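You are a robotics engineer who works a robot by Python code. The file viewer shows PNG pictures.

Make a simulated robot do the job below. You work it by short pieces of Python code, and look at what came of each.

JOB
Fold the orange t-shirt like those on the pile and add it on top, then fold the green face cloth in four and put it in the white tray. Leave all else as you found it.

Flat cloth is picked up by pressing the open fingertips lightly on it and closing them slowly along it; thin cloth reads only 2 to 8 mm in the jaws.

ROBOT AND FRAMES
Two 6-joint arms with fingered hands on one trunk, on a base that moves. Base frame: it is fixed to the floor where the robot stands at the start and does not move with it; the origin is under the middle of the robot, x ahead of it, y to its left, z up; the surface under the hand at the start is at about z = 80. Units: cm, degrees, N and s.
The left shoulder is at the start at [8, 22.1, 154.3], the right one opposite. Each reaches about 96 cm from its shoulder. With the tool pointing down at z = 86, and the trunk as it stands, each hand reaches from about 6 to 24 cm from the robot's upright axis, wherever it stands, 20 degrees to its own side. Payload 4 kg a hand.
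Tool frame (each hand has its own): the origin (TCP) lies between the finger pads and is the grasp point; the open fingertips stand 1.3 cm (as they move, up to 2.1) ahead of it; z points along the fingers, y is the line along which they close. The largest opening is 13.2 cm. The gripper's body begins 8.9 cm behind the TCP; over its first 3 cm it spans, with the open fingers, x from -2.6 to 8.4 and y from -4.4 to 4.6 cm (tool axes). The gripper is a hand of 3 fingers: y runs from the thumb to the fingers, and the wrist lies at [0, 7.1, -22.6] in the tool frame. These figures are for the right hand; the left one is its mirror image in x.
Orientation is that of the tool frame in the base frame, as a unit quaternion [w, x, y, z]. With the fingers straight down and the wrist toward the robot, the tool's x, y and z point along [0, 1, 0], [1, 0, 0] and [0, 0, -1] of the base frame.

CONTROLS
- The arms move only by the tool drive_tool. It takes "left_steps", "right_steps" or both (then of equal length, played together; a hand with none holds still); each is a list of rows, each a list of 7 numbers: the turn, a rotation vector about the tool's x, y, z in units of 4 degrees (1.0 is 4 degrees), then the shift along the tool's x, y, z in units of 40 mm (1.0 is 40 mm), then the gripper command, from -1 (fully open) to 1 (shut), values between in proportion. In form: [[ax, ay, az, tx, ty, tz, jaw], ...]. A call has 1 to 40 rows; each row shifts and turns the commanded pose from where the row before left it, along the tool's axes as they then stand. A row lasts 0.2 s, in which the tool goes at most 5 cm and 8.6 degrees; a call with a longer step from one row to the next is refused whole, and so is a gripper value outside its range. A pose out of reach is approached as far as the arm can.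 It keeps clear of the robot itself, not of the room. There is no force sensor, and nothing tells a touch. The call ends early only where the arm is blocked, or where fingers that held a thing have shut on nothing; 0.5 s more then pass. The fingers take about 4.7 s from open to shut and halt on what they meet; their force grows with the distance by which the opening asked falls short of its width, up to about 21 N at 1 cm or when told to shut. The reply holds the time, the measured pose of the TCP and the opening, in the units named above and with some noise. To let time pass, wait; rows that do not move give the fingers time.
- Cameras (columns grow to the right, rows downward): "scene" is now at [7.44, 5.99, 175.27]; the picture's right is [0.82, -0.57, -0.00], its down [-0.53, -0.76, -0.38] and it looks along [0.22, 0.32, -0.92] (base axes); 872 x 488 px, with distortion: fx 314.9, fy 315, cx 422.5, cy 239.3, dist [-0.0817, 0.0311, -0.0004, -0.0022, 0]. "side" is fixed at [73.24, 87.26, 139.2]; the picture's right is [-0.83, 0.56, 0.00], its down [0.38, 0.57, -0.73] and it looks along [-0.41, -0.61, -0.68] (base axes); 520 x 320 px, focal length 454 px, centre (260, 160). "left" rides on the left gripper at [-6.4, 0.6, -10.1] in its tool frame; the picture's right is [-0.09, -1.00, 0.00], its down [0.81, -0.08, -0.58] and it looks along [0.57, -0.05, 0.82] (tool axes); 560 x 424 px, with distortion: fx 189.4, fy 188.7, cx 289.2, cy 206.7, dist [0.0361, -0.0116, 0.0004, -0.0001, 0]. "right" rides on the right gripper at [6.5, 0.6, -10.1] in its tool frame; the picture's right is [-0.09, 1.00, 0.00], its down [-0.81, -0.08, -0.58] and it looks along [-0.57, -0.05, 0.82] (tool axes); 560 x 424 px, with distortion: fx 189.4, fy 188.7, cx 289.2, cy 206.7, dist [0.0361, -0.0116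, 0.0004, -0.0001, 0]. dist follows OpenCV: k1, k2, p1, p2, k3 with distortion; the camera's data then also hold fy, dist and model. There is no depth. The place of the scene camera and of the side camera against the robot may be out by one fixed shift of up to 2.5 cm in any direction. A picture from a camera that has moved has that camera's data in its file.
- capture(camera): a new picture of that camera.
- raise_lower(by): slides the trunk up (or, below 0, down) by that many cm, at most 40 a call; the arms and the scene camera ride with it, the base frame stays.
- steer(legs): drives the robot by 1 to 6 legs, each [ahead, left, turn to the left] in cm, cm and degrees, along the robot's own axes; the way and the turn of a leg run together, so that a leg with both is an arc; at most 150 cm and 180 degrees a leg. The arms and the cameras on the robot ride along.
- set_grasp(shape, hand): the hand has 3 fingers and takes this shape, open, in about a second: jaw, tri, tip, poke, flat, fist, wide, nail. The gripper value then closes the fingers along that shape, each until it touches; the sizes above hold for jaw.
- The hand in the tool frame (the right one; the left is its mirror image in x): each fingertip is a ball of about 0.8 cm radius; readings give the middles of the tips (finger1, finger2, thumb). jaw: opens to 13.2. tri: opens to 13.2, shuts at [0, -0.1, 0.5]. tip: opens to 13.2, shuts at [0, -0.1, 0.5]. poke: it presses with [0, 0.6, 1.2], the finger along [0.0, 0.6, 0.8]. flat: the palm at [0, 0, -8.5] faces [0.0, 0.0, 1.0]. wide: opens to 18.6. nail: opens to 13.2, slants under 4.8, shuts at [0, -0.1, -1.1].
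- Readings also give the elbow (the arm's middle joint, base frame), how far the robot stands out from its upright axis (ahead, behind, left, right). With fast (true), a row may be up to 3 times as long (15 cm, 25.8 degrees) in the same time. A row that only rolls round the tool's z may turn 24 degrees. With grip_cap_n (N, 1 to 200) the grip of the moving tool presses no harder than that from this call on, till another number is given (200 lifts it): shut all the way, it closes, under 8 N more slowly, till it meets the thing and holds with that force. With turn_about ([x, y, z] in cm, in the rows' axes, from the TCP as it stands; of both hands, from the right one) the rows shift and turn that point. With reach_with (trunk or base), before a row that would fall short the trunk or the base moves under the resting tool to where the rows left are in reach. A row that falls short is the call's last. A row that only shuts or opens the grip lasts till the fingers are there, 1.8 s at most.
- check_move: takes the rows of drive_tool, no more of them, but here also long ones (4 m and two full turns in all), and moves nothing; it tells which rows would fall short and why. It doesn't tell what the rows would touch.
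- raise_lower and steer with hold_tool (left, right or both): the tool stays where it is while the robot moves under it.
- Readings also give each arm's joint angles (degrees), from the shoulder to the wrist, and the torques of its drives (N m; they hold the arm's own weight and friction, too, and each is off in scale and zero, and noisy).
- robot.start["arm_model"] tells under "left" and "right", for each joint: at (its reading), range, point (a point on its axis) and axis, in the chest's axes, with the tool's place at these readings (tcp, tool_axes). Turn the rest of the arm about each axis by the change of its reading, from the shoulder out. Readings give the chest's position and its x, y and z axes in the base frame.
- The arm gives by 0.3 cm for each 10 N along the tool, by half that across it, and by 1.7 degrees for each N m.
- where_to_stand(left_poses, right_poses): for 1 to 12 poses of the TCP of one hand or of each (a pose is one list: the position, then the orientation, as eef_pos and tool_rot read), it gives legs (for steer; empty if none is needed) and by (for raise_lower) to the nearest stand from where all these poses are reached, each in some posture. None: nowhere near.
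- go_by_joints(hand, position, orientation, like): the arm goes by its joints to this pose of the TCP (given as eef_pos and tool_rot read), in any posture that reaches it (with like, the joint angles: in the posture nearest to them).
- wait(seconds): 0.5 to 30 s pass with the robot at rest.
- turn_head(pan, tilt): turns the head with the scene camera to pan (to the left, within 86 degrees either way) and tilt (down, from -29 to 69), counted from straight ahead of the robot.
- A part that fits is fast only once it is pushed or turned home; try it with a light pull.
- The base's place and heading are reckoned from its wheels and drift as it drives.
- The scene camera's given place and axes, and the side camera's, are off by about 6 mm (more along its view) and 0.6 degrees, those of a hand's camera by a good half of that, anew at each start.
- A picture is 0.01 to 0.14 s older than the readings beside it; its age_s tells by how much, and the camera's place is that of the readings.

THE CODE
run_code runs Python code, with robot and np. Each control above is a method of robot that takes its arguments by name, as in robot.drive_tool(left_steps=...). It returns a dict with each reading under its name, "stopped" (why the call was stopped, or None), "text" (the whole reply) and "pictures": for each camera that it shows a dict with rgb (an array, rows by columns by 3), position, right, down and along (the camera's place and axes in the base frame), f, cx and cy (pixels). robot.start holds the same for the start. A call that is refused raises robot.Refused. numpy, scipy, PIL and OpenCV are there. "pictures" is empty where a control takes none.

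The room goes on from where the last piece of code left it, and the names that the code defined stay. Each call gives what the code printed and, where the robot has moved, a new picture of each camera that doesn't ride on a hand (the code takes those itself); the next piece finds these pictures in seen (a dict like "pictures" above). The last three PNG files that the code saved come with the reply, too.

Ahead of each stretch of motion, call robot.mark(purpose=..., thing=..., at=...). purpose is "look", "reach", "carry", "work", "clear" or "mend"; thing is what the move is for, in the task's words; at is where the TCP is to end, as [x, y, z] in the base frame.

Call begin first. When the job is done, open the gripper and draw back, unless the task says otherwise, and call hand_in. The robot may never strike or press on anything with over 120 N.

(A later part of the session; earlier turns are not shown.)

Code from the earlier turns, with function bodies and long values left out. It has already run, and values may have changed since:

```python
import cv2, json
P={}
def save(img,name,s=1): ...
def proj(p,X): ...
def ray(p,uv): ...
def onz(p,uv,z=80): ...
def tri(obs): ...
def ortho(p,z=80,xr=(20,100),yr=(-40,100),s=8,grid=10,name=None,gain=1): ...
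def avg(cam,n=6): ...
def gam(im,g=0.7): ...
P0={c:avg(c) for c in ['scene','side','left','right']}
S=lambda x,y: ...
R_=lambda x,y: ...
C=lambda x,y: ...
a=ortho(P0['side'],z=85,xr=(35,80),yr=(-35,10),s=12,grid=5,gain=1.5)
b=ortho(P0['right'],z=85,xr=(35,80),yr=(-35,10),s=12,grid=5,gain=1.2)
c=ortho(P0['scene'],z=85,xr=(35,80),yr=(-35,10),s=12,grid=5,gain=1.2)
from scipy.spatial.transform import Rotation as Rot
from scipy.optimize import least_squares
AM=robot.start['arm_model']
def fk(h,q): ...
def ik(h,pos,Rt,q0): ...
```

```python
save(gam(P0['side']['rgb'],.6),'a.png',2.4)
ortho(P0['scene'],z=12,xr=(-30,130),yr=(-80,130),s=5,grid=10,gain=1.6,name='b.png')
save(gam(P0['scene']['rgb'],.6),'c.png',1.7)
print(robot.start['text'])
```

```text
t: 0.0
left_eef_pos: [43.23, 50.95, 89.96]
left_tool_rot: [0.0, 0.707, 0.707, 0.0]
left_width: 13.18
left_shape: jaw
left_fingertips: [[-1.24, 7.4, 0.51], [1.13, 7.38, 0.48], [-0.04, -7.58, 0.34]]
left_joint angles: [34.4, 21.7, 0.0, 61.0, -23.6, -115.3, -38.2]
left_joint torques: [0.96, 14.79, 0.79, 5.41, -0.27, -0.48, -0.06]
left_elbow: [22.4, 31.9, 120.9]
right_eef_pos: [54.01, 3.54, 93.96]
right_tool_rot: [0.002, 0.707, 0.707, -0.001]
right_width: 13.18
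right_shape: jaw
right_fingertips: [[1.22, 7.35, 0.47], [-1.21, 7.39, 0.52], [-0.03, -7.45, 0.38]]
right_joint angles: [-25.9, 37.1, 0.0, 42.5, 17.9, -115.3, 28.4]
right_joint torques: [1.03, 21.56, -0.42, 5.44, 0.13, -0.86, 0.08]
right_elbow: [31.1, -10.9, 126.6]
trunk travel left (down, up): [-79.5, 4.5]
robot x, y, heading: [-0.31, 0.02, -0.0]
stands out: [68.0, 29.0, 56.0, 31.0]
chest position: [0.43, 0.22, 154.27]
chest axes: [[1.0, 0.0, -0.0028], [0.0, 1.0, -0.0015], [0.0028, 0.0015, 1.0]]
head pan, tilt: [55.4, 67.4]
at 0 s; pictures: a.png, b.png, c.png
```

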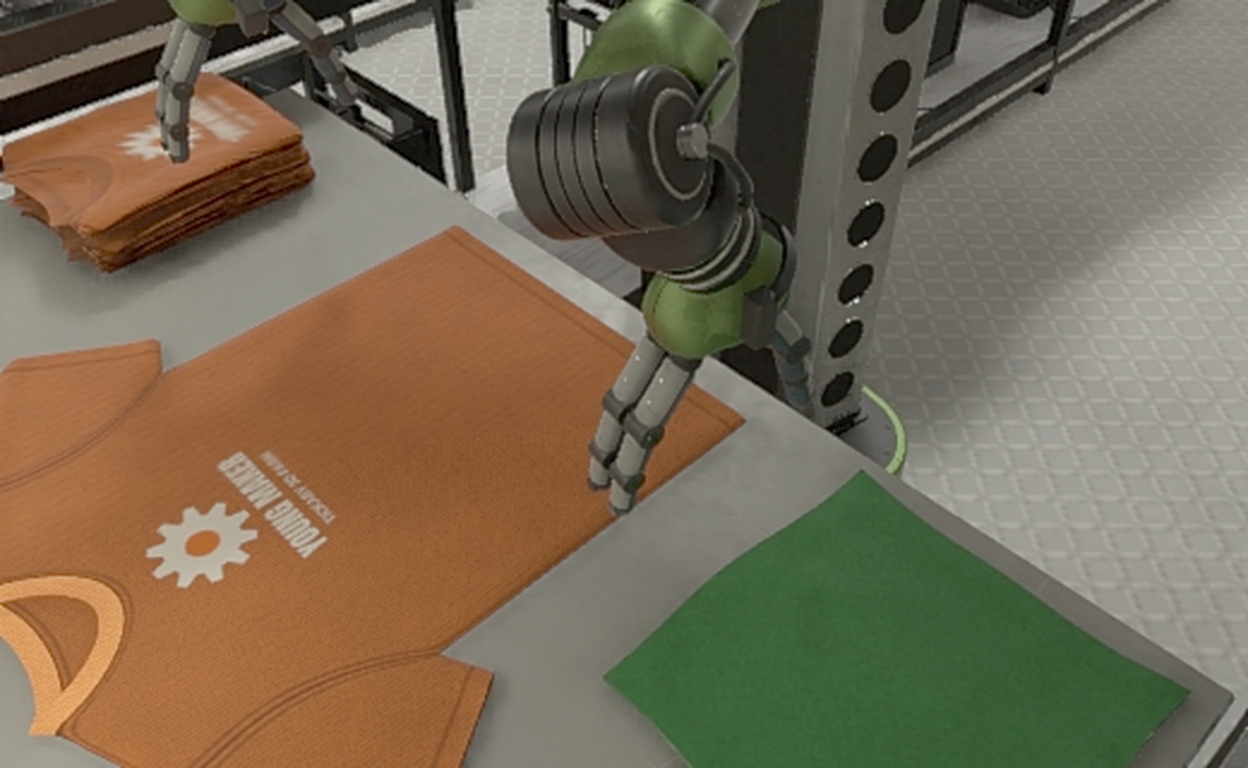

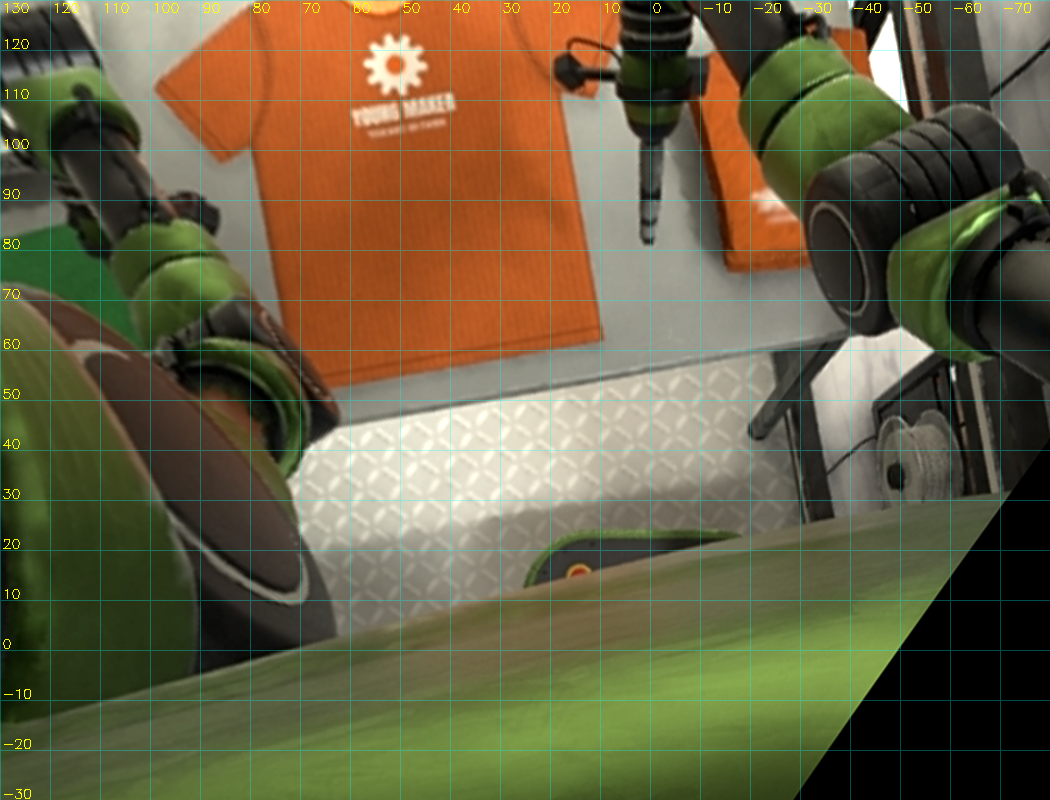

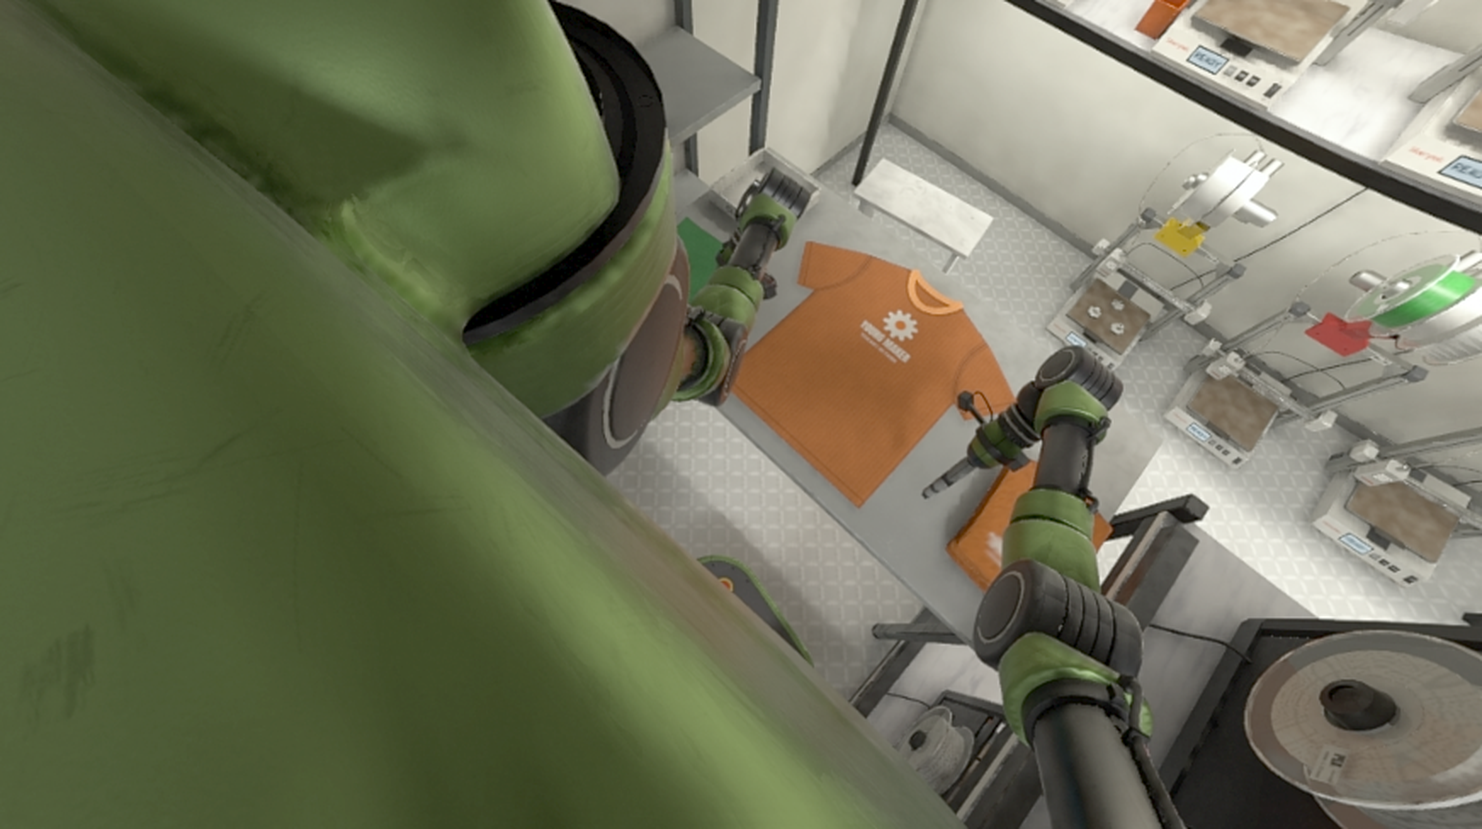

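```python
TH=np.radians(9.7); E1=np.array([np.cos(TH),np.sin(TH),0]); E2=np.array([-np.sin(TH),np.cos(TH),0]); EZ=np.array([0,0,1.]); O=np.array([36.6,26.3,0])
RT=np.stack([E1,E2,EZ],1)
def W(v,u,z): return O+v*E1+u*E2+z*EZ
def T(X): return (np.asarray(X)-O)@RT
R0=np.array([[0,1,0],[1,0,0],[0,0,-1.]])
def ori(psi,fwd=0,left=0):
    # psi: heading of tool y in table frame; fwd: fingers tilt away from robot; left: fingers tilt to the left
    return RT@Rot.from_rotvec(np.radians([left,-fwd,0])).as_matrix()@Rot.from_euler('z',psi,degrees=True).as_matrix()@R0
def ik_at(h,pos,R,stand,q0):
    v,u,z,hd=stand
    Rc=RT@Rot.from_euler('z',hd,degrees=True).as_matrix(); c=W(v,u,z)
    return ik(h,Rc.T@(pos-c),Rc.T@R,q0)
np.set_printoptions(precision=1,suppress=True,linewidth=160)
for stand in [(-28,-2.5,134,0),(-26,-2.5,138,0)]:
  print(stand)
  for (v,u) in [(44,-18),(3,-18),(46,0),(3,0),(46,16)]:
    for psi in [0,-60,-90,-135,-160,-180,90,135,160]:
        q0=[0,30,0,70,0,-90,0]
        best=None
        for j7 in ([0] if psi==0 else [np.clip(psi,-170,170),np.clip(-psi,-170,170)]):
            q0[6]=j7
            q,e=ik_at('right',W(v,u,81.5),ori(psi),stand,q0)
            if best is None or e<best[1]: best=(q,e)
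        print((v,u),psi,best[0],round(best[1],1))
```

```text
(-28, -2.5, 134, 0)
(44, -18) 0 [  -5.4   61.2    0.    12.1    3.6 -108.     5.5] 4.5
(44, -18) -60 [ -0.6  60.1   0.   12.1  34.  -92.1  55.7] 1.7
(44, -18) -90 [  0.3  49.8   0.   31.7  40.2 -83.8  84.4] 0.0
(44, -18) -135 [ -1.7  35.8   0.   57.3  29.  -65.  130.9] 0.0
(44, -18) -160 [ -4.3  32.7   0.   62.6  11.9 -57.1 161.3] 0.0
(44, -18) -180 [  -6.7   32.4    0.    63.2   -5.3  -56.  -171.9] 0.0
(44, -18) 90 [-12.1  59.6   0.   12.1 -39.3 -83.4 -69.1] 0.2
(44, -18) 135 [ -11.2   38.3    0.    52.9  -34.6  -70.2 -118. ] 0.0
(44, -18) 160 [  -9.    33.8    0.    60.7  -21.1  -60.2 -146.1] 0.0
(3, -18) 0 [ -18.4  -26.6    0.   122.5   12.2 -115.    23.8] 12.2
(3, -18) -60 [  -4.6  -19.2    0.   124.9   39.6 -115.    80.2] 2.6
(3, -18) -90 [   0.8  -21.9    0.   128.6   41.2 -103.3  100.4] 0.0
(3, -18) -135 [ -5.5 -30.4   0.  133.9  25.3 -72.4 139.6] 0.0
(3, -18) -160 [-13.1 -32.6   0.  134.9   5.5 -62.8 172. ] 0.4
(3, -18) -180 [ -22.5  -31.9    0.   134.6  -15.7  -66.  -155.9] 0.0
(3, -18) 90 [ -26.9  -19.4    0.   124.7  -39.1 -115.   -78.6] 3.1
(3, -18) 135 [ -32.7  -24.6    0.   130.4  -39.   -94.5 -109.6] 0.0
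(3, -18) 160 [ -28.8  -29.3    0.   133.2  -29.7  -77.1 -131.5] 0.0
(46, 0) 0 [ -18.7   62.4    0.    12.1   12.4 -102.7   18.3] 8.7
(46, 0) -60 [-15.1  61.    0.   12.1  38.5 -81.2  66. ] 5.0
(46, 0) -90 [-15.1  60.2   0.   12.1  42.7 -64.7  88.6] 2.4
(46, 0) -135 [-17.9  50.3   0.   30.7  23.6 -46.9 141.9] 0.0
(46, 0) -160 [ -22.    49.3    0.    32.1   -6.7  -42.  -172. ] 2.0
(46, 0) -180 [ -22.7   49.4    0.    32.5  -20.1  -46.1 -148. ] 0.0
(46, 0) 90 [-25.4  61.3   0.   12.1 -35.3 -86.5 -57.9] 5.9
(46, 0) 135 [-25.8  60.    0.   12.1 -42.7 -62.3 -91.9] 2.0
(46, 0) 160 [ -24.5   59.5    0.    12.1  -37.6  -47.5 -115.5] 0.1
(3, 0) 0 [ -44.    -6.     0.   107.7   30.9 -115.    58.1] 9.0
(3, 0) -60 [ -34.7   -7.1    0.   116.2   40.9 -101.7  106.2] 0.0
(3, 0) -90 [-37.2 -12.3   0.  121.1  31.1 -83.2 130.6] 0.0
(3, 0) -135 [ -50.8  -16.3    0.   124.2   -6.3  -68.1 -172. ] 1.7
(3, 0) -160 [ -53.2  -14.5    0.   123.   -21.4  -74.6 -147.4] 0.0
(3, 0) -180 [ -56.7  -11.8    0.   120.7  -32.5  -85.2 -127.5] 0.0
(3, 0) 90 [ -48.7   -6.4    0.   107.5  -29.2 -115.   -54.6] 9.6
(3, 0) 135 [ -58.3   -3.6    0.   112.8  -42.8 -113.2  -92.8] 0.0
(3, 0) 160 [ -58.4   -8.3    0.   117.4  -39.3  -97.6 -111.1] 0.0
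(46, 16) 0 [-29.2  63.5   0.   12.1  18.7 -95.7  27.4] 13.6
(46, 16) -60 [-26.8  61.9   0.   12.1  41.3 -70.7  73.3] 9.4
(46, 16) -90 [-27.3  61.1   0.   12.1  43.  -53.5  96.7] 6.8
(46, 16) -135 [-30.3  60.4   0.   12.1  17.8 -30.7 153.4] 4.4
(46, 16) -160 [ -32.6   60.4    0.    12.1  -15.6  -30.2 -156.9] 4.3
(46, 16) -180 [ -34.3   60.6    0.    12.1  -34.1  -38.3 -125. ] 5.0
(46, 16) 90 [-35.5  62.9   0.   12.1 -31.4 -86.7 -48.9] 12.1
(46, 16) 135 [-36.3  61.6   0.   12.1 -43.  -64.1 -82.1] 8.3
(46, 16) 160 [ -35.5   60.9    0.    12.1  -41.9  -49.5 -102.9] 6.3
(-26, -2.5, 138, 0)
(44, -18) 0 [  -5.6   57.8    0.    12.1    3.7 -104.8    5.4] 4.4
(44, -18) -60 [ -0.6  56.6   0.   12.1  33.9 -89.2  53.8] 1.7
(44, -18) -90 [  0.3  46.2   0.   31.6  40.5 -81.   82. ] 0.0
(44, -18) -135 [ -1.8  32.3   0.   56.6  30.1 -61.3 128.6] 0.0
(44, -18) -160 [ -4.4  29.2   0.   61.8  12.4 -52.8 160.3] 0.0
(44, -18) -180 [  -7.    28.8    0.    62.3   -5.8  -51.7 -171.1] 0.0
(44, -18) 90 [-12.5  56.1   0.   12.1 -39.5 -80.9 -66.6] 0.2
(44, -18) 135 [ -11.6   34.9    0.    52.2  -35.7  -67.  -115.1] 0.0
(44, -18) 160 [  -9.3   30.4    0.    59.8  -22.3  -56.3 -143.9] 0.0
(3, -18) 0 [ -18.5  -25.8    0.   117.6   12.4 -115.    23.2] 9.6
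(3, -18) -60 [  -2.1  -20.8    0.   120.8   38.7 -115.    74.6] 0.5
(3, -18) -90 [  0.8 -26.    0.  124.6  40.3 -97.2  95. ] 0.0
(3, -18) -135 [ -6.1 -34.2   0.  129.1  26.5 -64.5 136.2] 0.0
(3, -18) -160 [-14.  -36.2   0.  130.    5.6 -54.2 172. ] 0.5
(3, -18) -180 [ -25.3  -35.4    0.   129.7  -18.8  -58.7 -150.1] 0.0
(3, -18) 90 [ -30.9  -21.     0.   120.4  -37.3 -115.   -71.3] 1.5
(3, -18) 135 [ -35.7  -28.     0.   125.8  -39.4  -90.2 -102.2] 0.0
(3, -18) 160 [ -32.   -32.7    0.   128.4  -32.2  -71.6 -124.3] 0.0
(46, 0) 0 [-19.2  59.3   0.   12.1  12.5 -99.7  18.1] 8.6
(46, 0) -60 [-15.6  57.7   0.   12.1  38.9 -78.5  64.3] 5.0
(46, 0) -90 [-15.5  56.7   0.   12.1  43.8 -61.9  86.4] 2.4
(46, 0) -135 [-18.4  47.2   0.   29.7  24.9 -43.  140.2] 0.0
(46, 0) -160 [ -22.4   45.8    0.    32.    -6.5  -38.3 -172. ] 1.6
(46, 0) -180 [ -23.4   46.5    0.    31.1  -22.3  -42.3 -144.8] 0.0
(46, 0) 90 [-26.1  58.1   0.   12.1 -35.2 -84.3 -55.6] 5.9
(46, 0) 135 [-26.5  56.6   0.   12.1 -44.  -60.2 -88.7] 2.1
(46, 0) 160 [ -25.2   56.     0.    12.1  -40.   -45.1 -111.7] 0.2
(3, 0) 0 [ -44.8   -6.     0.   103.4   30.7 -115.    56.5] 6.2
(3, 0) -60 [-36.8 -10.6   0.  112.8  39.9 -95.1 103.2] 0.0
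(3, 0) -90 [-39.7 -15.8   0.  117.3  30.7 -75.7 128.9] 0.0
(3, 0) -135 [ -51.6  -19.1    0.   119.8   -5.5  -61.1 -172. ] 0.5
(3, 0) -160 [ -56.7  -17.3    0.   118.5  -24.2  -69.2 -141.2] 0.0
(3, 0) -180 [ -60.   -14.5    0.   116.2  -34.2  -81.  -120.9] 0.0
(3, 0) 90 [ -52.1   -6.6    0.   102.5  -26.5 -115.   -48.4] 7.8
(3, 0) 135 [ -61.2   -6.2    0.   108.6  -41.  -110.   -85.8] 0.0
(3, 0) 160 [ -61.6  -10.9    0.   113.1  -39.5  -94.1 -104.3] 0.0
(46, 16) 0 [-29.9  60.6   0.   12.1  18.9 -93.   27.2] 13.5
(46, 16) -60 [-27.5  58.8   0.   12.1  42.  -68.1  71.8] 9.4
(46, 16) -90 [-28.   57.9   0.   12.1  44.4 -50.9  94.7] 6.9
(46, 16) -135 [-31.2  57.1   0.   12.1  18.7 -27.4 152.8] 4.5
(46, 16) -160 [ -33.5   57.1    0.    12.1  -18.2  -27.3 -153.4] 4.5
(46, 16) -180 [ -35.2   57.3    0.    12.1  -36.9  -36.1 -120.9] 5.2
(46, 16) 90 [-36.3  59.9   0.   12.1 -31.  -84.7 -46.8] 12.1
(46, 16) 135 [-37.2  58.5   0.   12.1 -43.7 -62.4 -79.3] 8.5
(46, 16) 160 [-36.4  57.8   0.   12.1 -43.8 -47.7 -99.4] 6.5
at 0 s; pictures: none, as the robot has not moved
```

```python
last=robot.start
def upd(r):
    global last
    last=r
    if r.get('stopped'): print('STOPPED:',r['stopped'])
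    return r
def steer_to(v,u,hd=0,**kw):
    x,y,h=last['robot x, y, heading']; tgt=W(v,u,0); th=np.radians(np.degrees(TH)+hd-h); h=np.radians(h)
    d=np.array([[np.cos(h),np.sin(h)],[-np.sin(h),np.cos(h)]])@(tgt[:2]-[x,y])
    if abs(th)>1e-3:
        V=np.array([[np.sin(th),-(1-np.cos(th))],[1-np.cos(th),np.sin(th)]])/th; d=np.linalg.solve(V,d)
    r=upd(robot.steer(legs=[[float(d[0]),float(d[1]),float(np.degrees(th))]],**kw))
    x,y,h=r['robot x, y, heading']; print('stand',T([x,y,0]),h-np.degrees(TH)); return r
robot.mark(purpose='reach',thing='orange t-shirt',at=W(43.5,17,81.5).tolist())
steer_to(-29,-1.5)
r=upd(robot.turn_head(pan=0,tilt=55))
print(r['text'])
```

```text
stand [-28.7  -1.1   0. ] -0.09999999999999964
t: 3.9
left_eef_pos: [42.84, 77.56, 89.96]
left_tool_rot: [-0.001, 0.645, 0.764, -0.001]
left_width: 13.18
left_shape: jaw
left_fingertips: [[-1.24, 7.4, 0.51], [1.13, 7.38, 0.48], [-0.04, -7.58, 0.34]]
left_joint angles: [34.4, 22.0, 0.0, 60.6, -23.6, -115.2, -38.2]
left_joint torques: [0.67, 14.48, 0.89, 5.65, -0.25, -0.54, 0.02]
left_elbow: [25.5, 55.3, 120.9]
right_eef_pos: [61.31, 32.54, 93.97]
right_tool_rot: [0.002, 0.646, 0.763, -0.002]
right_width: 13.18
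right_shape: jaw
right_fingertips: [[1.22, 7.35, 0.47], [-1.21, 7.39, 0.52], [-0.03, -7.45, 0.38]]
right_joint angles: [-25.9, 37.3, 0.0, 42.1, 17.9, -115.2, 28.4]
right_joint torques: [1.0, 21.35, -0.47, 5.67, 0.1, -0.87, 0.06]
right_elbow: [41.1, 14.5, 126.8]
trunk travel left (down, up): [-79.5, 4.5]
robot x, y, heading: [8.5, 20.35, 9.6]
stands out: [68.0, 29.0, 57.0, 31.0]
chest position: [9.01, 20.33, 154.27]
chest axes: [[0.9862, 0.1655, -0.0028], [-0.1655, 0.9862, -0.0014], [0.0025, 0.0019, 1.0]]
head pan, tilt: [0.1, 55.0]
at 4 s; pictures: scene, side
```

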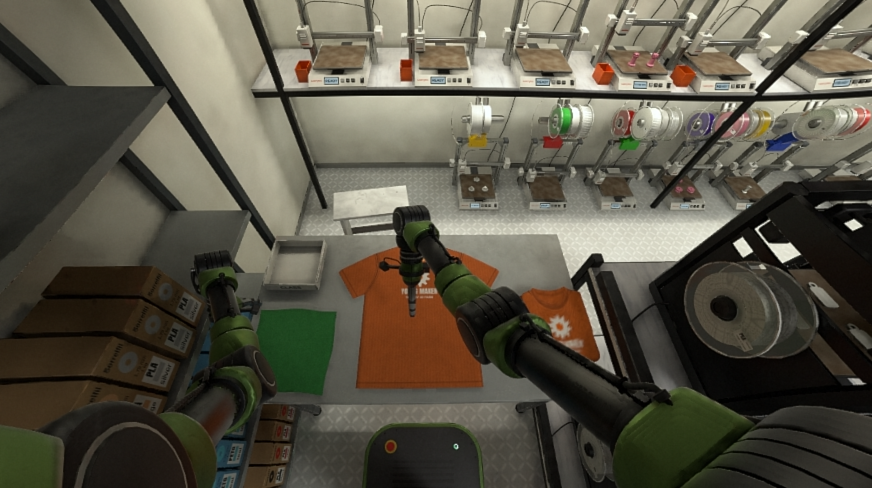

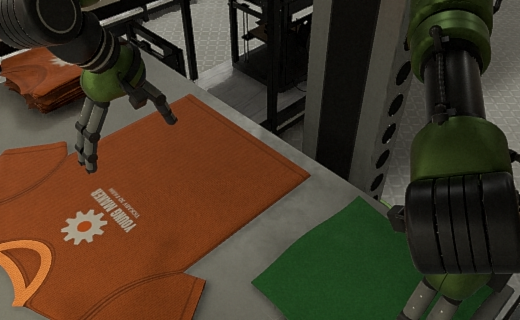

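```python
def orthoT(p,z=80,vr=(-12,60),ur=(-62,62),s=10,grid=10,name=None,g=.8):
    vs=vr[1]-(np.arange(int((vr[1]-vr[0])*s))+.5)/s; us=ur[1]-(np.arange(int((ur[1]-ur[0])*s))+.5)/s
    Vg,Ug=np.meshgrid(vs,us,indexing='ij')
    X=O+Vg[...,None]*E1+Ug[...,None]*E2+z*EZ
    uv=proj(p,X).astype(np.float32)
    im=gam(cv2.remap(np.ascontiguousarray(p['rgb']),uv[...,0],uv[...,1],cv2.INTER_CUBIC),g)
    if grid:
        ov=im.copy()
        for x in range(int(np.ceil(vr[0]/grid)*grid),int(vr[1])+1,grid):
            r=int((vr[1]-x)*s);cv2.line(ov,(0,r),(im.shape[1],r),(0,255,255),1)
            for I in(im,ov):cv2.putText(I,str(x),(2,r-2),0,.45,(255,255,0),1)
        for y in range(int(np.ceil(ur[0]/grid)*grid),int(ur[1])+1,grid):
            c=int((ur[1]-y)*s);cv2.line(ov,(c,0),(c,im.shape[0]),(0,255,255),1)
            for I in(im,ov):cv2.putText(I,str(y),(c+2,12),0,.45,(255,255,0),1)
        im=cv2.addWeighted(im,.7,ov,.3,0)
    if name: save(im,name)
    return im
P1={c:avg(c,4) for c in ['scene','side','left','right']}
orthoT(P1['scene'],name='a.png')
save(np.hstack([gam(P1['left']['rgb']),gam(P1['right']['rgb'])]),'b.png',1.5)
save(np.hstack([orthoT(P1['left'],ur=(15,62)),orthoT(P1['right'],ur=(-62,15))]),'c.png')
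```

```text
at 4 s; pictures: a.png, b.png, c.png
```

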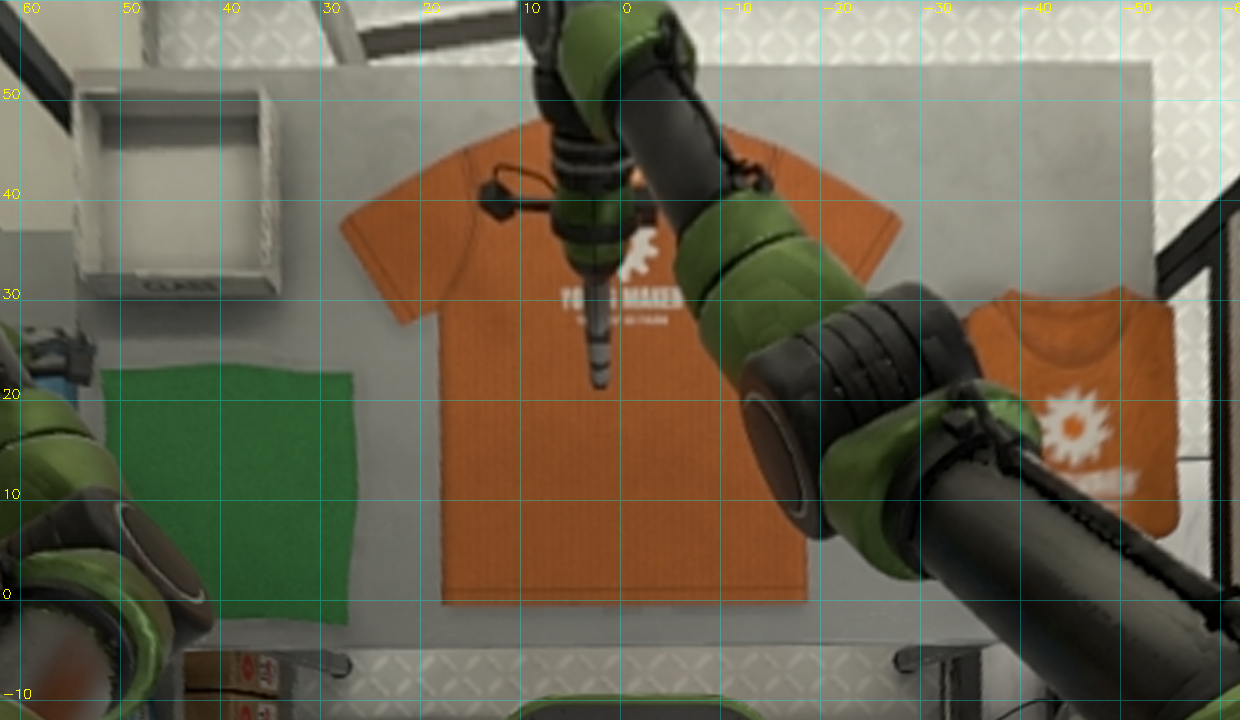

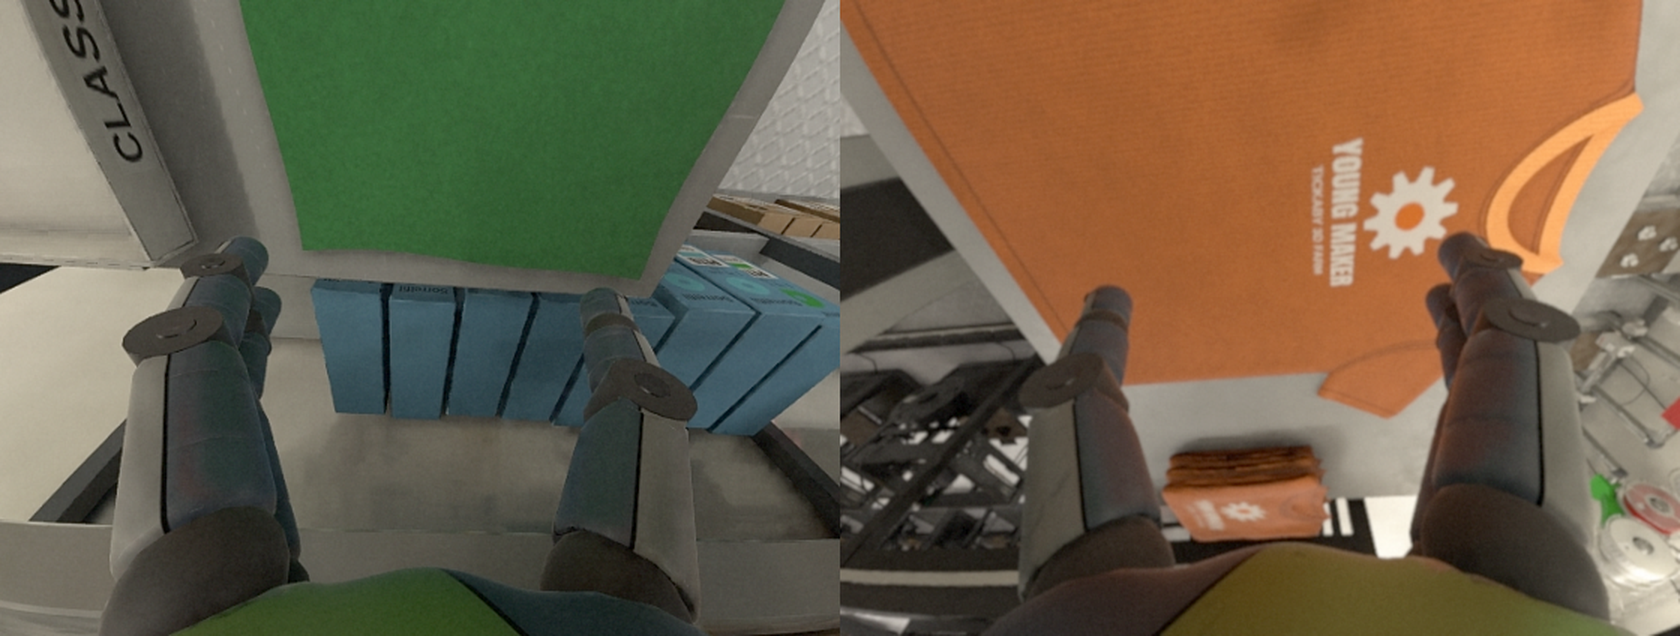

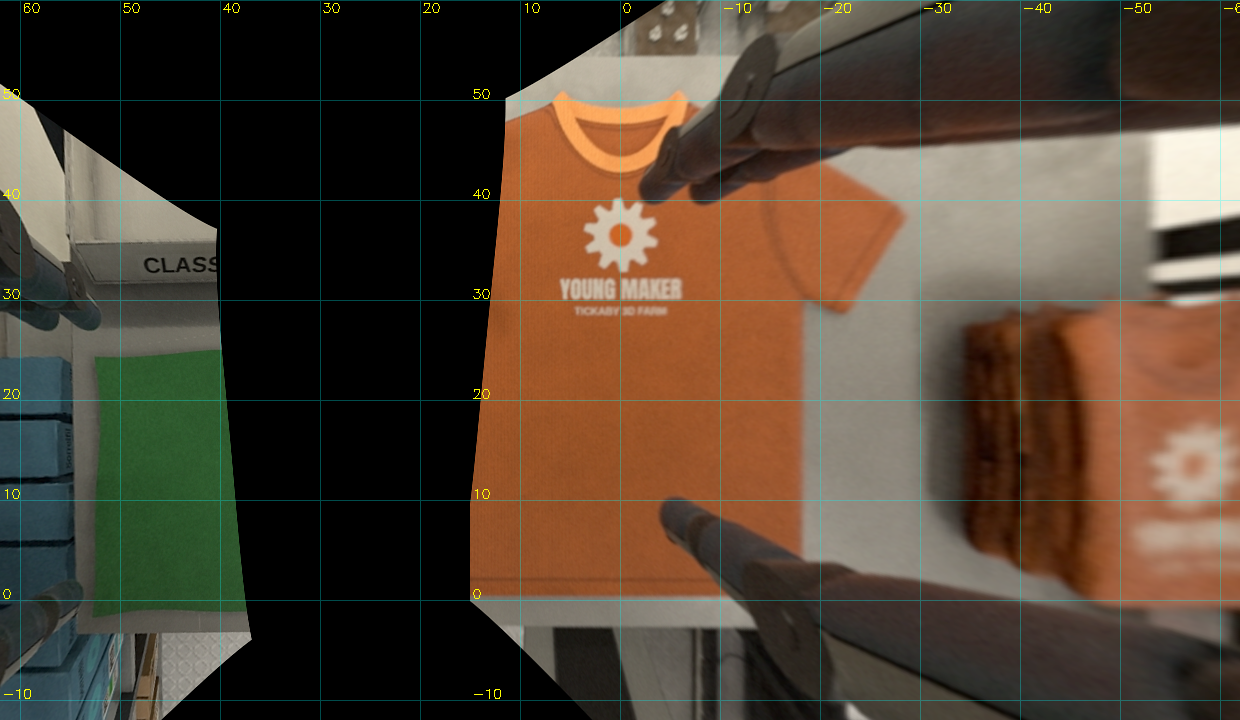

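```python
L1=lambda x,y:[x/1.5-.17,y/1.5-.17]; R1=lambda x,y:[(x-840)/1.5-.17,y/1.5-.17]; H=lambda x,y:[x/2-.25,y/2-.25]
def tt(o):
    X,e=tri(o); return T(X),np.round(e,2).tolist()
np.set_printoptions(precision=2,suppress=True,linewidth=160)
print('green farL',tt([(P0['left'],H(466,604)),(P1['left'],L1(303,248))]))
print('green nearL',tt([(P0['left'],H(735,597)),(P1['left'],L1(641,278))]))
print('table nearL',tt([(P0['left'],H(752,598)),(P1['left'],L1(648,297))]))
print('sleeveR low',tt([(P0['right'],H(863,128)),(P1['right'],R1(1318,396))]))
print('sleeveR top',tt([(P0['right'],H(1040,204)),(P1['right'],R1(1390,417))]))
print('pile gear',tt([(P0['right'],R_(548,540)),(P1['right'],R1(1243,512))]))
for z in (80,80.5,81):
    print(z,'hemR',T(onz(P0['right'],[H(333,211)],z)),'hemL',T(onz(P0['left'],[H(808,158)],z)),'armpitL',T(onz(P0['left'],[H(158,230)],z)),'armpitR',T(onz(P0['right'],[H(908,19)],z)))
from scipy.spatial.transform import Slerp
def q2R(q): return Rot.from_quat([q[1],q[2],q[3],q[0]]).as_matrix()
def cur(h): return np.array(last[h+'_eef_pos'],float),q2R(last[h+'_tool_rot'])
def jawv(w): return float(np.clip(1-2*w/13.2,-1,1))
def torows(p,R,seq):
    rows=[]
    for (p2,R2,w) in seq:
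        rv=Rot.from_matrix(R.T@R2).as_rotvec(degrees=True)/4; t=R.T@(p2-p)/4
        rows.append([*map(float,rv),*map(float,t),jawv(w)]); p,R=p2,R2
    return rows
from scipy.interpolate import PchipInterpolator
def path(keys,ns):
    # keys: list of (v,u,z,psi,fwd,left,width); ns: rows per stretch. Smooth in the table frame.
    K=np.array(keys,float); t=np.r_[0,np.cumsum(ns)]
    f=PchipInterpolator(t,K,axis=0); return f(np.arange(1,t[-1]+1))
def toseq(A): return [(W(*a[:3]),ori(*a[3:6]),a[6]) for a in A]
def sim(h,A,q0=None,stand=None,verbose=False):
    q=np.array(last[h+'_joint angles'] if q0 is None else q0,float)
    if stand is None:
        c=np.array(last['chest position']);Rc=np.array(last['chest axes']).T
    else:
        Rc=RT@Rot.from_euler('z',stand[3],degrees=True).as_matrix(); c=W(*stand[:3])
    out=[]
    for a,(p,R,w) in zip(A,toseq(A)):
        q2,e=ik(h,Rc.T@(p-c),Rc.T@R,q); pts=T(fk(h,q2)[2]@Rc.T+c)
        out.append((q2,e,np.abs(q2-q).max(),pts)); q=q2
        if verbose: print(a.round(1),q2.round(0),round(e,1),'elb',pts[3].round(0),'wr',pts[5].round(0))
    print(h,'max err',round(max(o[1] for o in out),2),'max step',round(max(o[2] for o in out),1),'qmin',np.min([o[0] for o in out],0).round(0),'qmax',np.max([o[0] for o in out],0).round(0))
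    return out
for h in AM: print(T(cur(h)[0]))
```

```text
green farL (array([23.92, 52.17, 80.47]), [0.11, 0.11])
green nearL (array([-1.56, 52.4 , 80.56]), [0.15, 0.15])
table nearL (array([-3.89, 54.57, 79.55]), [0.12, 0.12])
sleeveR low (array([ 28.66, -22.33,  80.34]), [0.06, 0.06])
sleeveR top (array([ 38.77, -28.57,  79.83]), [0.01, 0.01])
pile gear (array([ 16.24, -42.43,  85.6 ]), [0.03, 0.03])
80 hemR [[  1.03 -18.63  80.  ]] hemL [[ 0.38 18.12 80.  ]] armpitL [[30.21 18.74 80.  ]] armpitR [[ 30.11 -18.72  80.  ]]
80.5 hemR [[  1.32 -18.64  80.5 ]] hemL [[ 0.62 18.09 80.5 ]] armpitL [[29.71 18.69 80.5 ]] armpitR [[ 29.8  -18.73  80.5 ]]
81 hemR [[  1.61 -18.65  81.  ]] hemL [[ 0.87 18.06 81.  ]] armpitL [[29.21 18.64 81.  ]] armpitR [[ 29.48 -18.74  81.  ]]
[14.79 49.48 89.96]
[25.41  1.99 93.97]
at 4 s; pictures: none, as the robot has not moved
```

```python
def key_now(h,psi,fwd=0,left=0,w=None):
    return (*T(cur(h)[0]),psi,fwd,left,last[h+'_width'] if w is None else w)
def mir(k,u0=-0.2): return (k[0],2*u0-k[1],k[2],-k[3],k[4],-k[5],k[6])
HL=(2.6,14.3,85,90,0,0,4.0); HR=mir(HL)
AL=path([key_now('left',0),(9,33,90,55,0,0,8),HL],[8,8]); AR=path([key_now('right',0),(14,-8,91,-55,0,0,8),HR],[8,8])
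oL=sim('left',AL,verbose=True); oR=sim('right',AR,verbose=True)
qL=oL[-1][0]
keys=[(2.6,12.8,81.5,90,0,0,0),(14,13,103,90,15,0,0),(26,13,131,90,55,0,0)]
o=sim('left',path(keys,[7,9]),q0=qL,verbose=True)
for sv in (-46,-50):
  print(sv)
  keys=[(26+sv+28.7,13,131,90,55,0,0),(-8,13,129,90,50,0,0),(-8,13,120,90,40,0,0)]
  o2=sim('left',path(keys,[4,3]),q0=o[-1][0],stand=(sv,-1.1,154.3,0),verbose=True)
```

```text
29. 120.] wr [ 19.  47. 109.]
[12.  41.5 90.  30.3  0.   0.  10.4] [  33.   14.    0.   66.   -2. -115.   -3.] 5.1 elb [-10.  27. 119.] wr [ 18.  45. 109.]
[11.2 39.4 90.  37.   0.   0.   9.8] [  31.    9.    0.   71.    4. -115.    7.] 5.5 elb [-12.  26. 118.] wr [ 16.  43. 109.]
[10.5 37.3 90.  43.4  0.   0.   9.2] [  30.    5.    0.   77.   10. -115.   16.] 5.4 elb [-14.  24. 117.] wr [ 15.  41. 109.]
[ 9.8 35.2 90.  49.4  0.   0.   8.6] [  28.    1.    0.   83.   15. -115.   25.] 4.9 elb [-17.  23. 117.] wr [ 13.  39. 110.]
[ 9. 33. 90. 55.  0.  0.  8.] [  27.   -2.    0.   88.   20. -115.   33.] 4.1 elb [-18.  22. 117.] wr [ 12.  37. 110.]
[ 8.2 30.8 89.9 60.3  0.   0.   7.4] [  25.   -5.    0.   91.   24. -115.   41.] 2.9 elb [-20.  21. 117.] wr [ 11.  35. 111.]
[ 7.5 28.5 89.6 65.3  0.   0.   6.9] [  24.   -7.    0.   94.   28. -115.   48.] 1.4 elb [-21.  20. 117.] wr [ 10.  34. 111.]
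[ 6.7 26.3 89.1 70.1  0.   0.   6.4] [  23.   -9.    0.   97.   31. -114.   54.] 0.0 elb [-22.  20. 117.] wr [  9.  33. 112.]
[ 5.9 23.9 88.4 74.7  0.   0.   5.9] [  20.  -12.    0.   98.   34. -109.   60.] 0.0 elb [-24.  19. 117.] wr [  8.  31. 111.]
[ 5.1 21.6 87.7 79.   0.   0.   5.4] [  17.  -14.    0.   99.   36. -103.   65.] 0.0 elb [-26.  19. 117.] wr [  6.  29. 110.]
[ 4.3 19.2 86.8 83.   0.   0.   4.9] [ 12. -17.   0. 100.  38. -97.  71.] 0.0 elb [-28.  19. 117.] wr [  5.  26. 109.]
[ 3.4 16.8 85.9 86.7  0.   0.   4.4] [  8. -19.   0. 100.  39. -90.  76.] 0.0 elb [-29.  19. 118.] wr [  4.  24. 109.]
[ 2.6 14.3 85.  90.   0.   0.   4. ] [  2. -21.   0. 100.  40. -83.  81.] 0.0 elb [-30.  20. 118.] wr [  3.  21. 108.]
left max err 5.48 max step 9.3 qmin [   2.  -21.    0.   58.  -18. -115.  -29.] qmax [ 34.  22.   0. 100.  40. -83.  81.]
[24.   0.6 93.8 -8.   0.   0.  12.5] [ -24.   33.    0.   48.   22. -115.   36.] 0.4 elb [  1. -14. 125.] wr [ 31.  -0. 116.]
[ 22.6  -0.8  93.5 -15.7   0.    0.   11.8] [ -23.   28.    0.   57.   26. -115.   43.] 0.5 elb [ -2. -16. 123.] wr [ 29.  -3. 116.]
[ 21.1  -2.2  93.2 -23.2   0.    0.   11.1] [ -21.   22.    0.   65.   30. -115.   50.] 0.1 elb [ -4. -17. 121.] wr [ 28.  -5. 116.]
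[ 19.7  -3.5  92.8 -30.3   0.    0.   10.4] [ -20.   18.    0.   71.   32. -114.   56.] 0.0 elb [ -6. -18. 120.] wr [ 26.  -7. 115.]
[ 18.3  -4.7  92.4 -37.    0.    0.    9.8] [ -18.   14.    0.   76.   35. -111.   62.] 0.0 elb [ -9. -20. 119.] wr [ 24.  -9. 115.]
[ 16.9  -5.9  92.  -43.4   0.    0.    9.2] [ -17.   10.    0.   80.   36. -109.   67.] 0.0 elb [-11. -21. 118.] wr [ 22. -11. 115.]
[ 15.4  -7.   91.5 -49.4   0.    0.    8.6] [ -16.    6.    0.   84.   37. -106.   71.] 0.0 elb [-13. -21. 117.] wr [ 20. -12. 114.]
[ 14.  -8.  91. -55.   0.   0.   8.] [ -14.    3.    0.   88.   38. -104.   74.] 0.0 elb [-15. -22. 117.] wr [ 18. -14. 114.]
[ 12.6  -9.   90.5 -60.3   0.    0.    7.4] [ -13.   -0.    0.   90.   39. -101.   77.] 0.0 elb [-17. -23. 117.] wr [ 16. -15. 113.]
[ 11.1  -9.9  89.9 -65.3   0.    0.    6.9] [-12.  -4.   0.  93.  39. -98.  80.] 0.0 elb [-19. -23. 117.] wr [ 14. -16. 112.]
[  9.7 -10.9  89.2 -70.1   0.    0.    6.4] [-11.  -7.   0.  95.  40. -95.  82.] 0.0 elb [-21. -24. 117.] wr [ 12. -18. 112.]
[  8.3 -11.7  88.4 -74.7   0.    0.    5.9] [ -9. -10.   0.  97.  40. -91.  83.] 0.0 elb [-23. -24. 117.] wr [ 10. -19. 111.]
[  6.9 -12.5  87.7 -79.    0.    0.    5.4] [ -8. -13.   0.  98.  40. -88.  85.] 0.0 elb [-25. -24. 117.] wr [  8. -19. 110.]
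[  5.4 -13.3  86.8 -83.    0.    0.    4.9] [ -7. -15.   0.  99.  40. -85.  86.] 0.0 elb [-27. -24. 117.] wr [  6. -20. 109.]
[  4.  -14.   85.9 -86.7   0.    0.    4.4] [ -6. -18.   0.  99.  40. -82.  86.] 0.0 elb [-29. -24. 117.] wr [  4. -21. 108.]
[  2.6 -14.7  85.  -90.    0.    0.    4. ] [ -5. -20.   0.  99.  41. -79.  86.] 0.0 elb [-30. -24. 118.] wr [  3. -22. 108.]
right max err 0.49 max step 8.5 qmin [ -24.  -20.    0.   48.   22. -115.   36.] qmax [ -5.  33.   0.  99.  41. -79.  86.]
[ 4.3 12.8 84.6 90.   1.3  0.   0. ] [ -1. -19.   0.  97.  41. -79.  83.] 0.0 elb [-29.  21. 118.] wr [  4.  20. 107.]
[ 6.1 12.9 87.6 90.   3.   0.   0. ] [ -1. -18.   0. 102.  40. -82.  85.] 0.0 elb [-29.  21. 117.] wr [  5.  20. 110.]
[ 7.7 12.9 90.7 90.   4.9  0.   0. ] [ -1. -18.   0. 107.  40. -85.  87.] 0.0 elb [-28.  21. 117.] wr [  6.  20. 113.]
[ 9.4 13.  93.8 90.   7.1  0.   0. ] [ -1. -17.   0. 111.  40. -87.  89.] 0.0 elb [-28.  21. 117.] wr [  7.  20. 116.]
[11.  13.  96.8 90.   9.6  0.   0. ] [ -1. -16.   0. 115.  40. -89.  91.] 0.0 elb [-27.  21. 117.] wr [  7.  20. 119.]
[12.5 13.  99.9 90.  12.2  0.   0. ] [ -1. -15.   0. 119.  40. -91.  92.] 0.0 elb [-26.  21. 117.] wr [  8.  20. 122.]
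[ 14.  13. 103.  90.  15.   0.   0.] [ -1. -13.   0. 123.  40. -93.  94.] 0.0 elb [-25.  21. 117.] wr [  8.  20. 125.]
[ 15.5  13.  106.1  90.   18.1   0.    0. ] [ -1. -11.   0. 126.  40. -94.  95.] 0.0 elb [-24.  21. 117.] wr [  8.  20. 128.]
[ 16.9  13.  109.2  90.   21.5   0.    0. ] [ -1. -10.   0. 129.  40. -95.  96.] 0.0 elb [-23.  21. 117.] wr [  9.  20. 130.]
[ 18.3  13.  112.3  90.   25.3   0.    0. ] [ -1.  -8.   0. 132.  40. -96.  96.] 0.0 elb [-22.  21. 117.] wr [  9.  20. 133.]
[ 19.7  13.  115.4  90.   29.5   0.    0. ] [ -1.  -6.   0. 134.  40. -97.  97.] 0.0 elb [-21.  21. 117.] wr [  9.  20. 135.]
[ 21.   13.  118.5  90.   34.    0.    0. ] [ -1.  -4.   0. 137.  40. -96.  96.] 0.0 elb [-19.  21. 117.] wr [  8.  20. 137.]
[ 22.3  13.  121.6  90.   38.9   0.    0. ] [ -1.  -2.   0. 139.  40. -96.  96.] 0.0 elb [-18.  21. 117.] wr [  8.  20. 139.]
[ 23.6  13.  124.7  90.   44.    0.    0. ] [ -1.   0.   0. 141.  39. -95.  95.] 0.0 elb [-17.  21. 117.] wr [  8.  20. 141.]
[ 24.8  13.  127.9  90.   49.4   0.    0. ] [ -1.   2.   0. 142.  39. -93.  94.] 0.0 elb [-15.  21. 117.] wr [  8.  20. 143.]
[ 26.  13. 131.  90.  55.   0.   0.] [ -1.   4.   0. 143.  39. -92.  92.] 0.0 elb [-14.  20. 117.] wr [  8.  20. 144.]
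left max err 0.0 max step 5.0 qmin [ -1. -19.   0.  97.  39. -97.  83.] qmax [ -1.   4.   0. 143.  41. -79.  97.]
-46
[  2.4  13.  130.9  90.   54.5   0.    0. ] [ -0.  -1.   0. 147.  41. -92.  92.] 3.0 elb [-35.  21. 117.] wr [-13.  21. 143.]
[ -2.9  13.  130.4  90.   53.4   0.    0. ] [  3.  -7.   0. 147.  46. -91.  87.] 7.3 elb [-39.  21. 117.] wr [-14.  22. 141.]
[ -6.6  13.  129.8  90.   51.8   0.    0. ] [  7. -13.   0. 147.  53. -89.  81.] 9.8 elb [-43.  20. 117.] wr [-16.  24. 138.]
[ -8.  13. 129.  90.  50.   0.   0.] [  9. -16.   0. 147.  54. -89.  79.] 10.3 elb [-45.  20. 117.] wr [-17.  24. 137.]
[ -8.   13.  127.2  90.   47.5   0.    0. ] [  7. -17.   0. 147.  51. -89.  82.] 9.2 elb [-46.  20. 117.] wr [-17.  23. 136.]
[ -8.   13.  123.9  90.   44.1   0.    0. ] [  3. -20.   0. 147.  47. -87.  83.] 7.1 elb [-48.  20. 118.] wr [-18.  22. 135.]
[ -8.  13. 120.  90.  40.   0.   0.] [  0. -24.   0. 147.  43. -86.  85.] 4.3 elb [-50.  21. 118.] wr [-19.  21. 134.]
left max err 10.31 max step 6.7 qmin [ -0. -24.   0. 147.  41. -92.  79.] qmax [  9.  -1.   0. 147.  54. -86.  92.]
-50
[ -0.1  13.  130.9  90.   54.5   0.    0. ] [ -1.  -0.   0. 147.  40. -92.  92.] 1.6 elb [-39.  21. 117.] wr [-17.  20. 143.]
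[ -4.1  13.  130.4  90.   53.4   0.    0. ] [  1.  -3.   0. 147.  43. -92.  91.] 4.9 elb [-41.  21. 117.] wr [-17.  21. 142.]
[ -7.   13.  129.8  90.   51.8   0.    0. ] [  2.  -6.   0. 147.  46. -92.  89.] 6.9 elb [-43.  21. 117.] wr [-18.  22. 141.]
[ -8.  13. 129.  90.  50.   0.   0.] [  3.  -7.   0. 147.  46. -93.  89.] 7.2 elb [-43.  21. 117.] wr [-18.  22. 140.]
[ -8.   13.  127.2  90.   47.5   0.    0. ] [  2.  -9.   0. 147.  45. -93.  90.] 6.1 elb [-45.  21. 117.] wr [-19.  21. 140.]
[ -8.   13.  123.9  90.   44.1   0.    0. ] [  0. -13.   0. 147.  42. -91.  90.] 4.2 elb [-47.  21. 117.] wr [-20.  21. 138.]
[ -8.  13. 120.  90.  40.   0.   0.] [ -1. -17.   0. 147.  40. -89.  91.] 1.5 elb [-50.  21. 117.] wr [-21.  20. 136.]
left max err 7.23 max step 4.3 qmin [ -1. -17.   0. 147.  40. -93.  89.] qmax [  3.  -0.   0. 147.  46. -89.  92.]
at 4 s; pictures: none, as the robot has not moved
```

```python
CMD={}
def drive(AL=None,AR=None,check=False,**kw):
    a={}
    for h,A in (('left',AL),('right',AR)):
        if A is None: continue
        p,R=CMD.get(h) or cur(h)
        a[h+'_steps']=torows(p,R,toseq(A))
    if check:
        for h in a: 
            r_=np.array(a[h]); print(h,'max turn',(np.linalg.norm(r_[:,:3],axis=1)*4).max().round(1),'max shift',(np.linalg.norm(r_[:,3:6],axis=1)*4).max().round(1))
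        r=robot.check_move(**a); print(r['text']); return r
    r=upd(robot.drive_tool(**a,**kw))
    for h,A in (('left',AL),('right',AR)):
        if A is None: continue
        p,R,_=toseq(A[-1:])[0]; pm,Rm=cur(h)
        print(h,'at',T(pm),'err',(pm-p)@RT,'ang',round(Rot.from_matrix(Rm@R.T).magnitude()*57.3,1),'w',r[h+'_width'],'tips',np.array(r[h+'_fingertips']).tolist(),'tq',r[h+'_joint torques'])
    return r
AL=path([key_now('left',0),(10,34,90,52,14,0,8),HL],[8,8]); AR=path([key_now('right',0),(15,-8,91,-52,6,0,8),HR],[8,8])
oL=sim('left',AL); oR=sim('right',AR)
r=drive(AL,AR,check=True)
```

```text
left max err 2.22 max step 9.0 qmin [   2.  -21.    0.   64.  -18. -115.  -31.] qmax [ 36.  19.   0. 102.  40. -83.  81.]
right max err 0.26 max step 9.5 qmin [ -25.  -20.    0.   51.   21. -115.   35.] qmax [ -5.  32.   0.  99.  41. -79.  86.]
left_steps max turn 8.1 max shift 3.0
right_steps max turn 7.2 max shift 2.0
left hand would fall short: row 1, 2, 3, 4, 5, 6, 7, 8, 9, 10, 11, 12, 13 (row 1: joint 5 at its end (1 is at the shoulder); short by 1.5 cm and 7.0 degrees; another posture of the arm reaches the last pose; with reach_with the robot looks for a place from which the rows are in reach)
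right hand would fall short: row 1 (row 1: joint 5 at its end (1 is at the shoulder); short by 1.1 cm and 4.0 degrees; another posture of the arm reaches the last pose; with reach_with the robot looks for a place from which the rows are in reach)
left fingertips at the last pose, as now bent (base frame): [[36.6, 48.2, 84.6], [34.2, 47.8, 84.6], [37.9, 33.3, 84.7]]
right fingertips at the last pose, as now bent (base frame): [[44.0, 5.0, 84.5], [41.6, 4.6, 84.5], [40.3, 19.5, 84.7]]
at 4 s; pictures: scene, side
```

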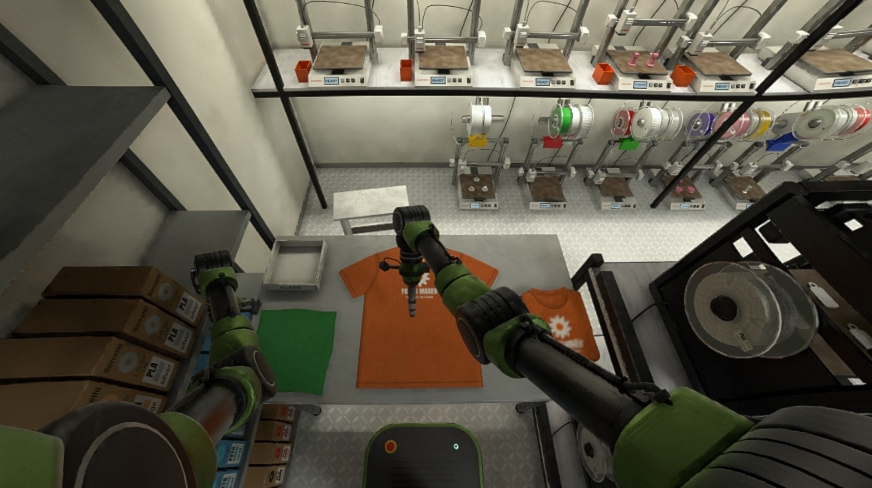

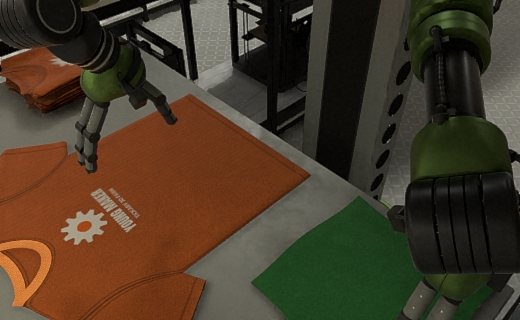

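```python
def chk(AL=None,AR=None):
    a={}
    for h,A in (('left',AL),('right',AR)):
        if A is None: continue
        p,R=CMD.get(h) or cur(h)
        a[h+'_steps']=torows(p,R,toseq(A))
        r_=np.array(a[h+'_steps']); print(h,'n',len(r_),'max turn',(np.linalg.norm(r_[:,:3],axis=1)*4).max().round(1),'max shift',(np.linalg.norm(r_[:,3:6],axis=1)*4).max().round(1))
    print('\n'.join(l for l in robot.check_move(**a)['text'].split('\n') if 'fingertips' not in l))
AL=path([key_now('left',0),(18,46,90.5,5,13,0,12),(16,33,91,52,24,0,8),HL],[2,8,9]); AR=path([key_now('right',0),(27,0,93.5,-6,11,0,12),(18,-8,91,-52,14,0,8),HR],[2,8,9])
oL=sim('left',AL); oR=sim('right',AR); print([round(o[0][5]) for o in oL]); print([round(o[0][5]) for o in oR])
chk(AL,AR)
```

```text
left max err 0.0 max step 8.4 qmin [   2.  -21.    0.   66.  -17. -113.  -34.] qmax [ 34.  19.   0. 101.  40. -83.  81.]
right max err 0.0 max step 8.7 qmin [ -25.  -20.    0.   51.   16. -112.   30.] qmax [ -5.  33.   0.  99.  41. -79.  86.]
[-113, -112, -112, -113, -113, -113, -112, -111, -110, -108, -106, -104, -102, -99, -96, -93, -90, -86, -83]
[-112, -110, -109, -108, -107, -105, -103, -100, -98, -95, -92, -90, -88, -86, -84, -82, -81, -80, -79]
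left n 19 max turn 8.2 max shift 3.3
right n 19 max turn 7.4 max shift 2.3
every row is in reach
at 4 s; pictures: scene, side
```

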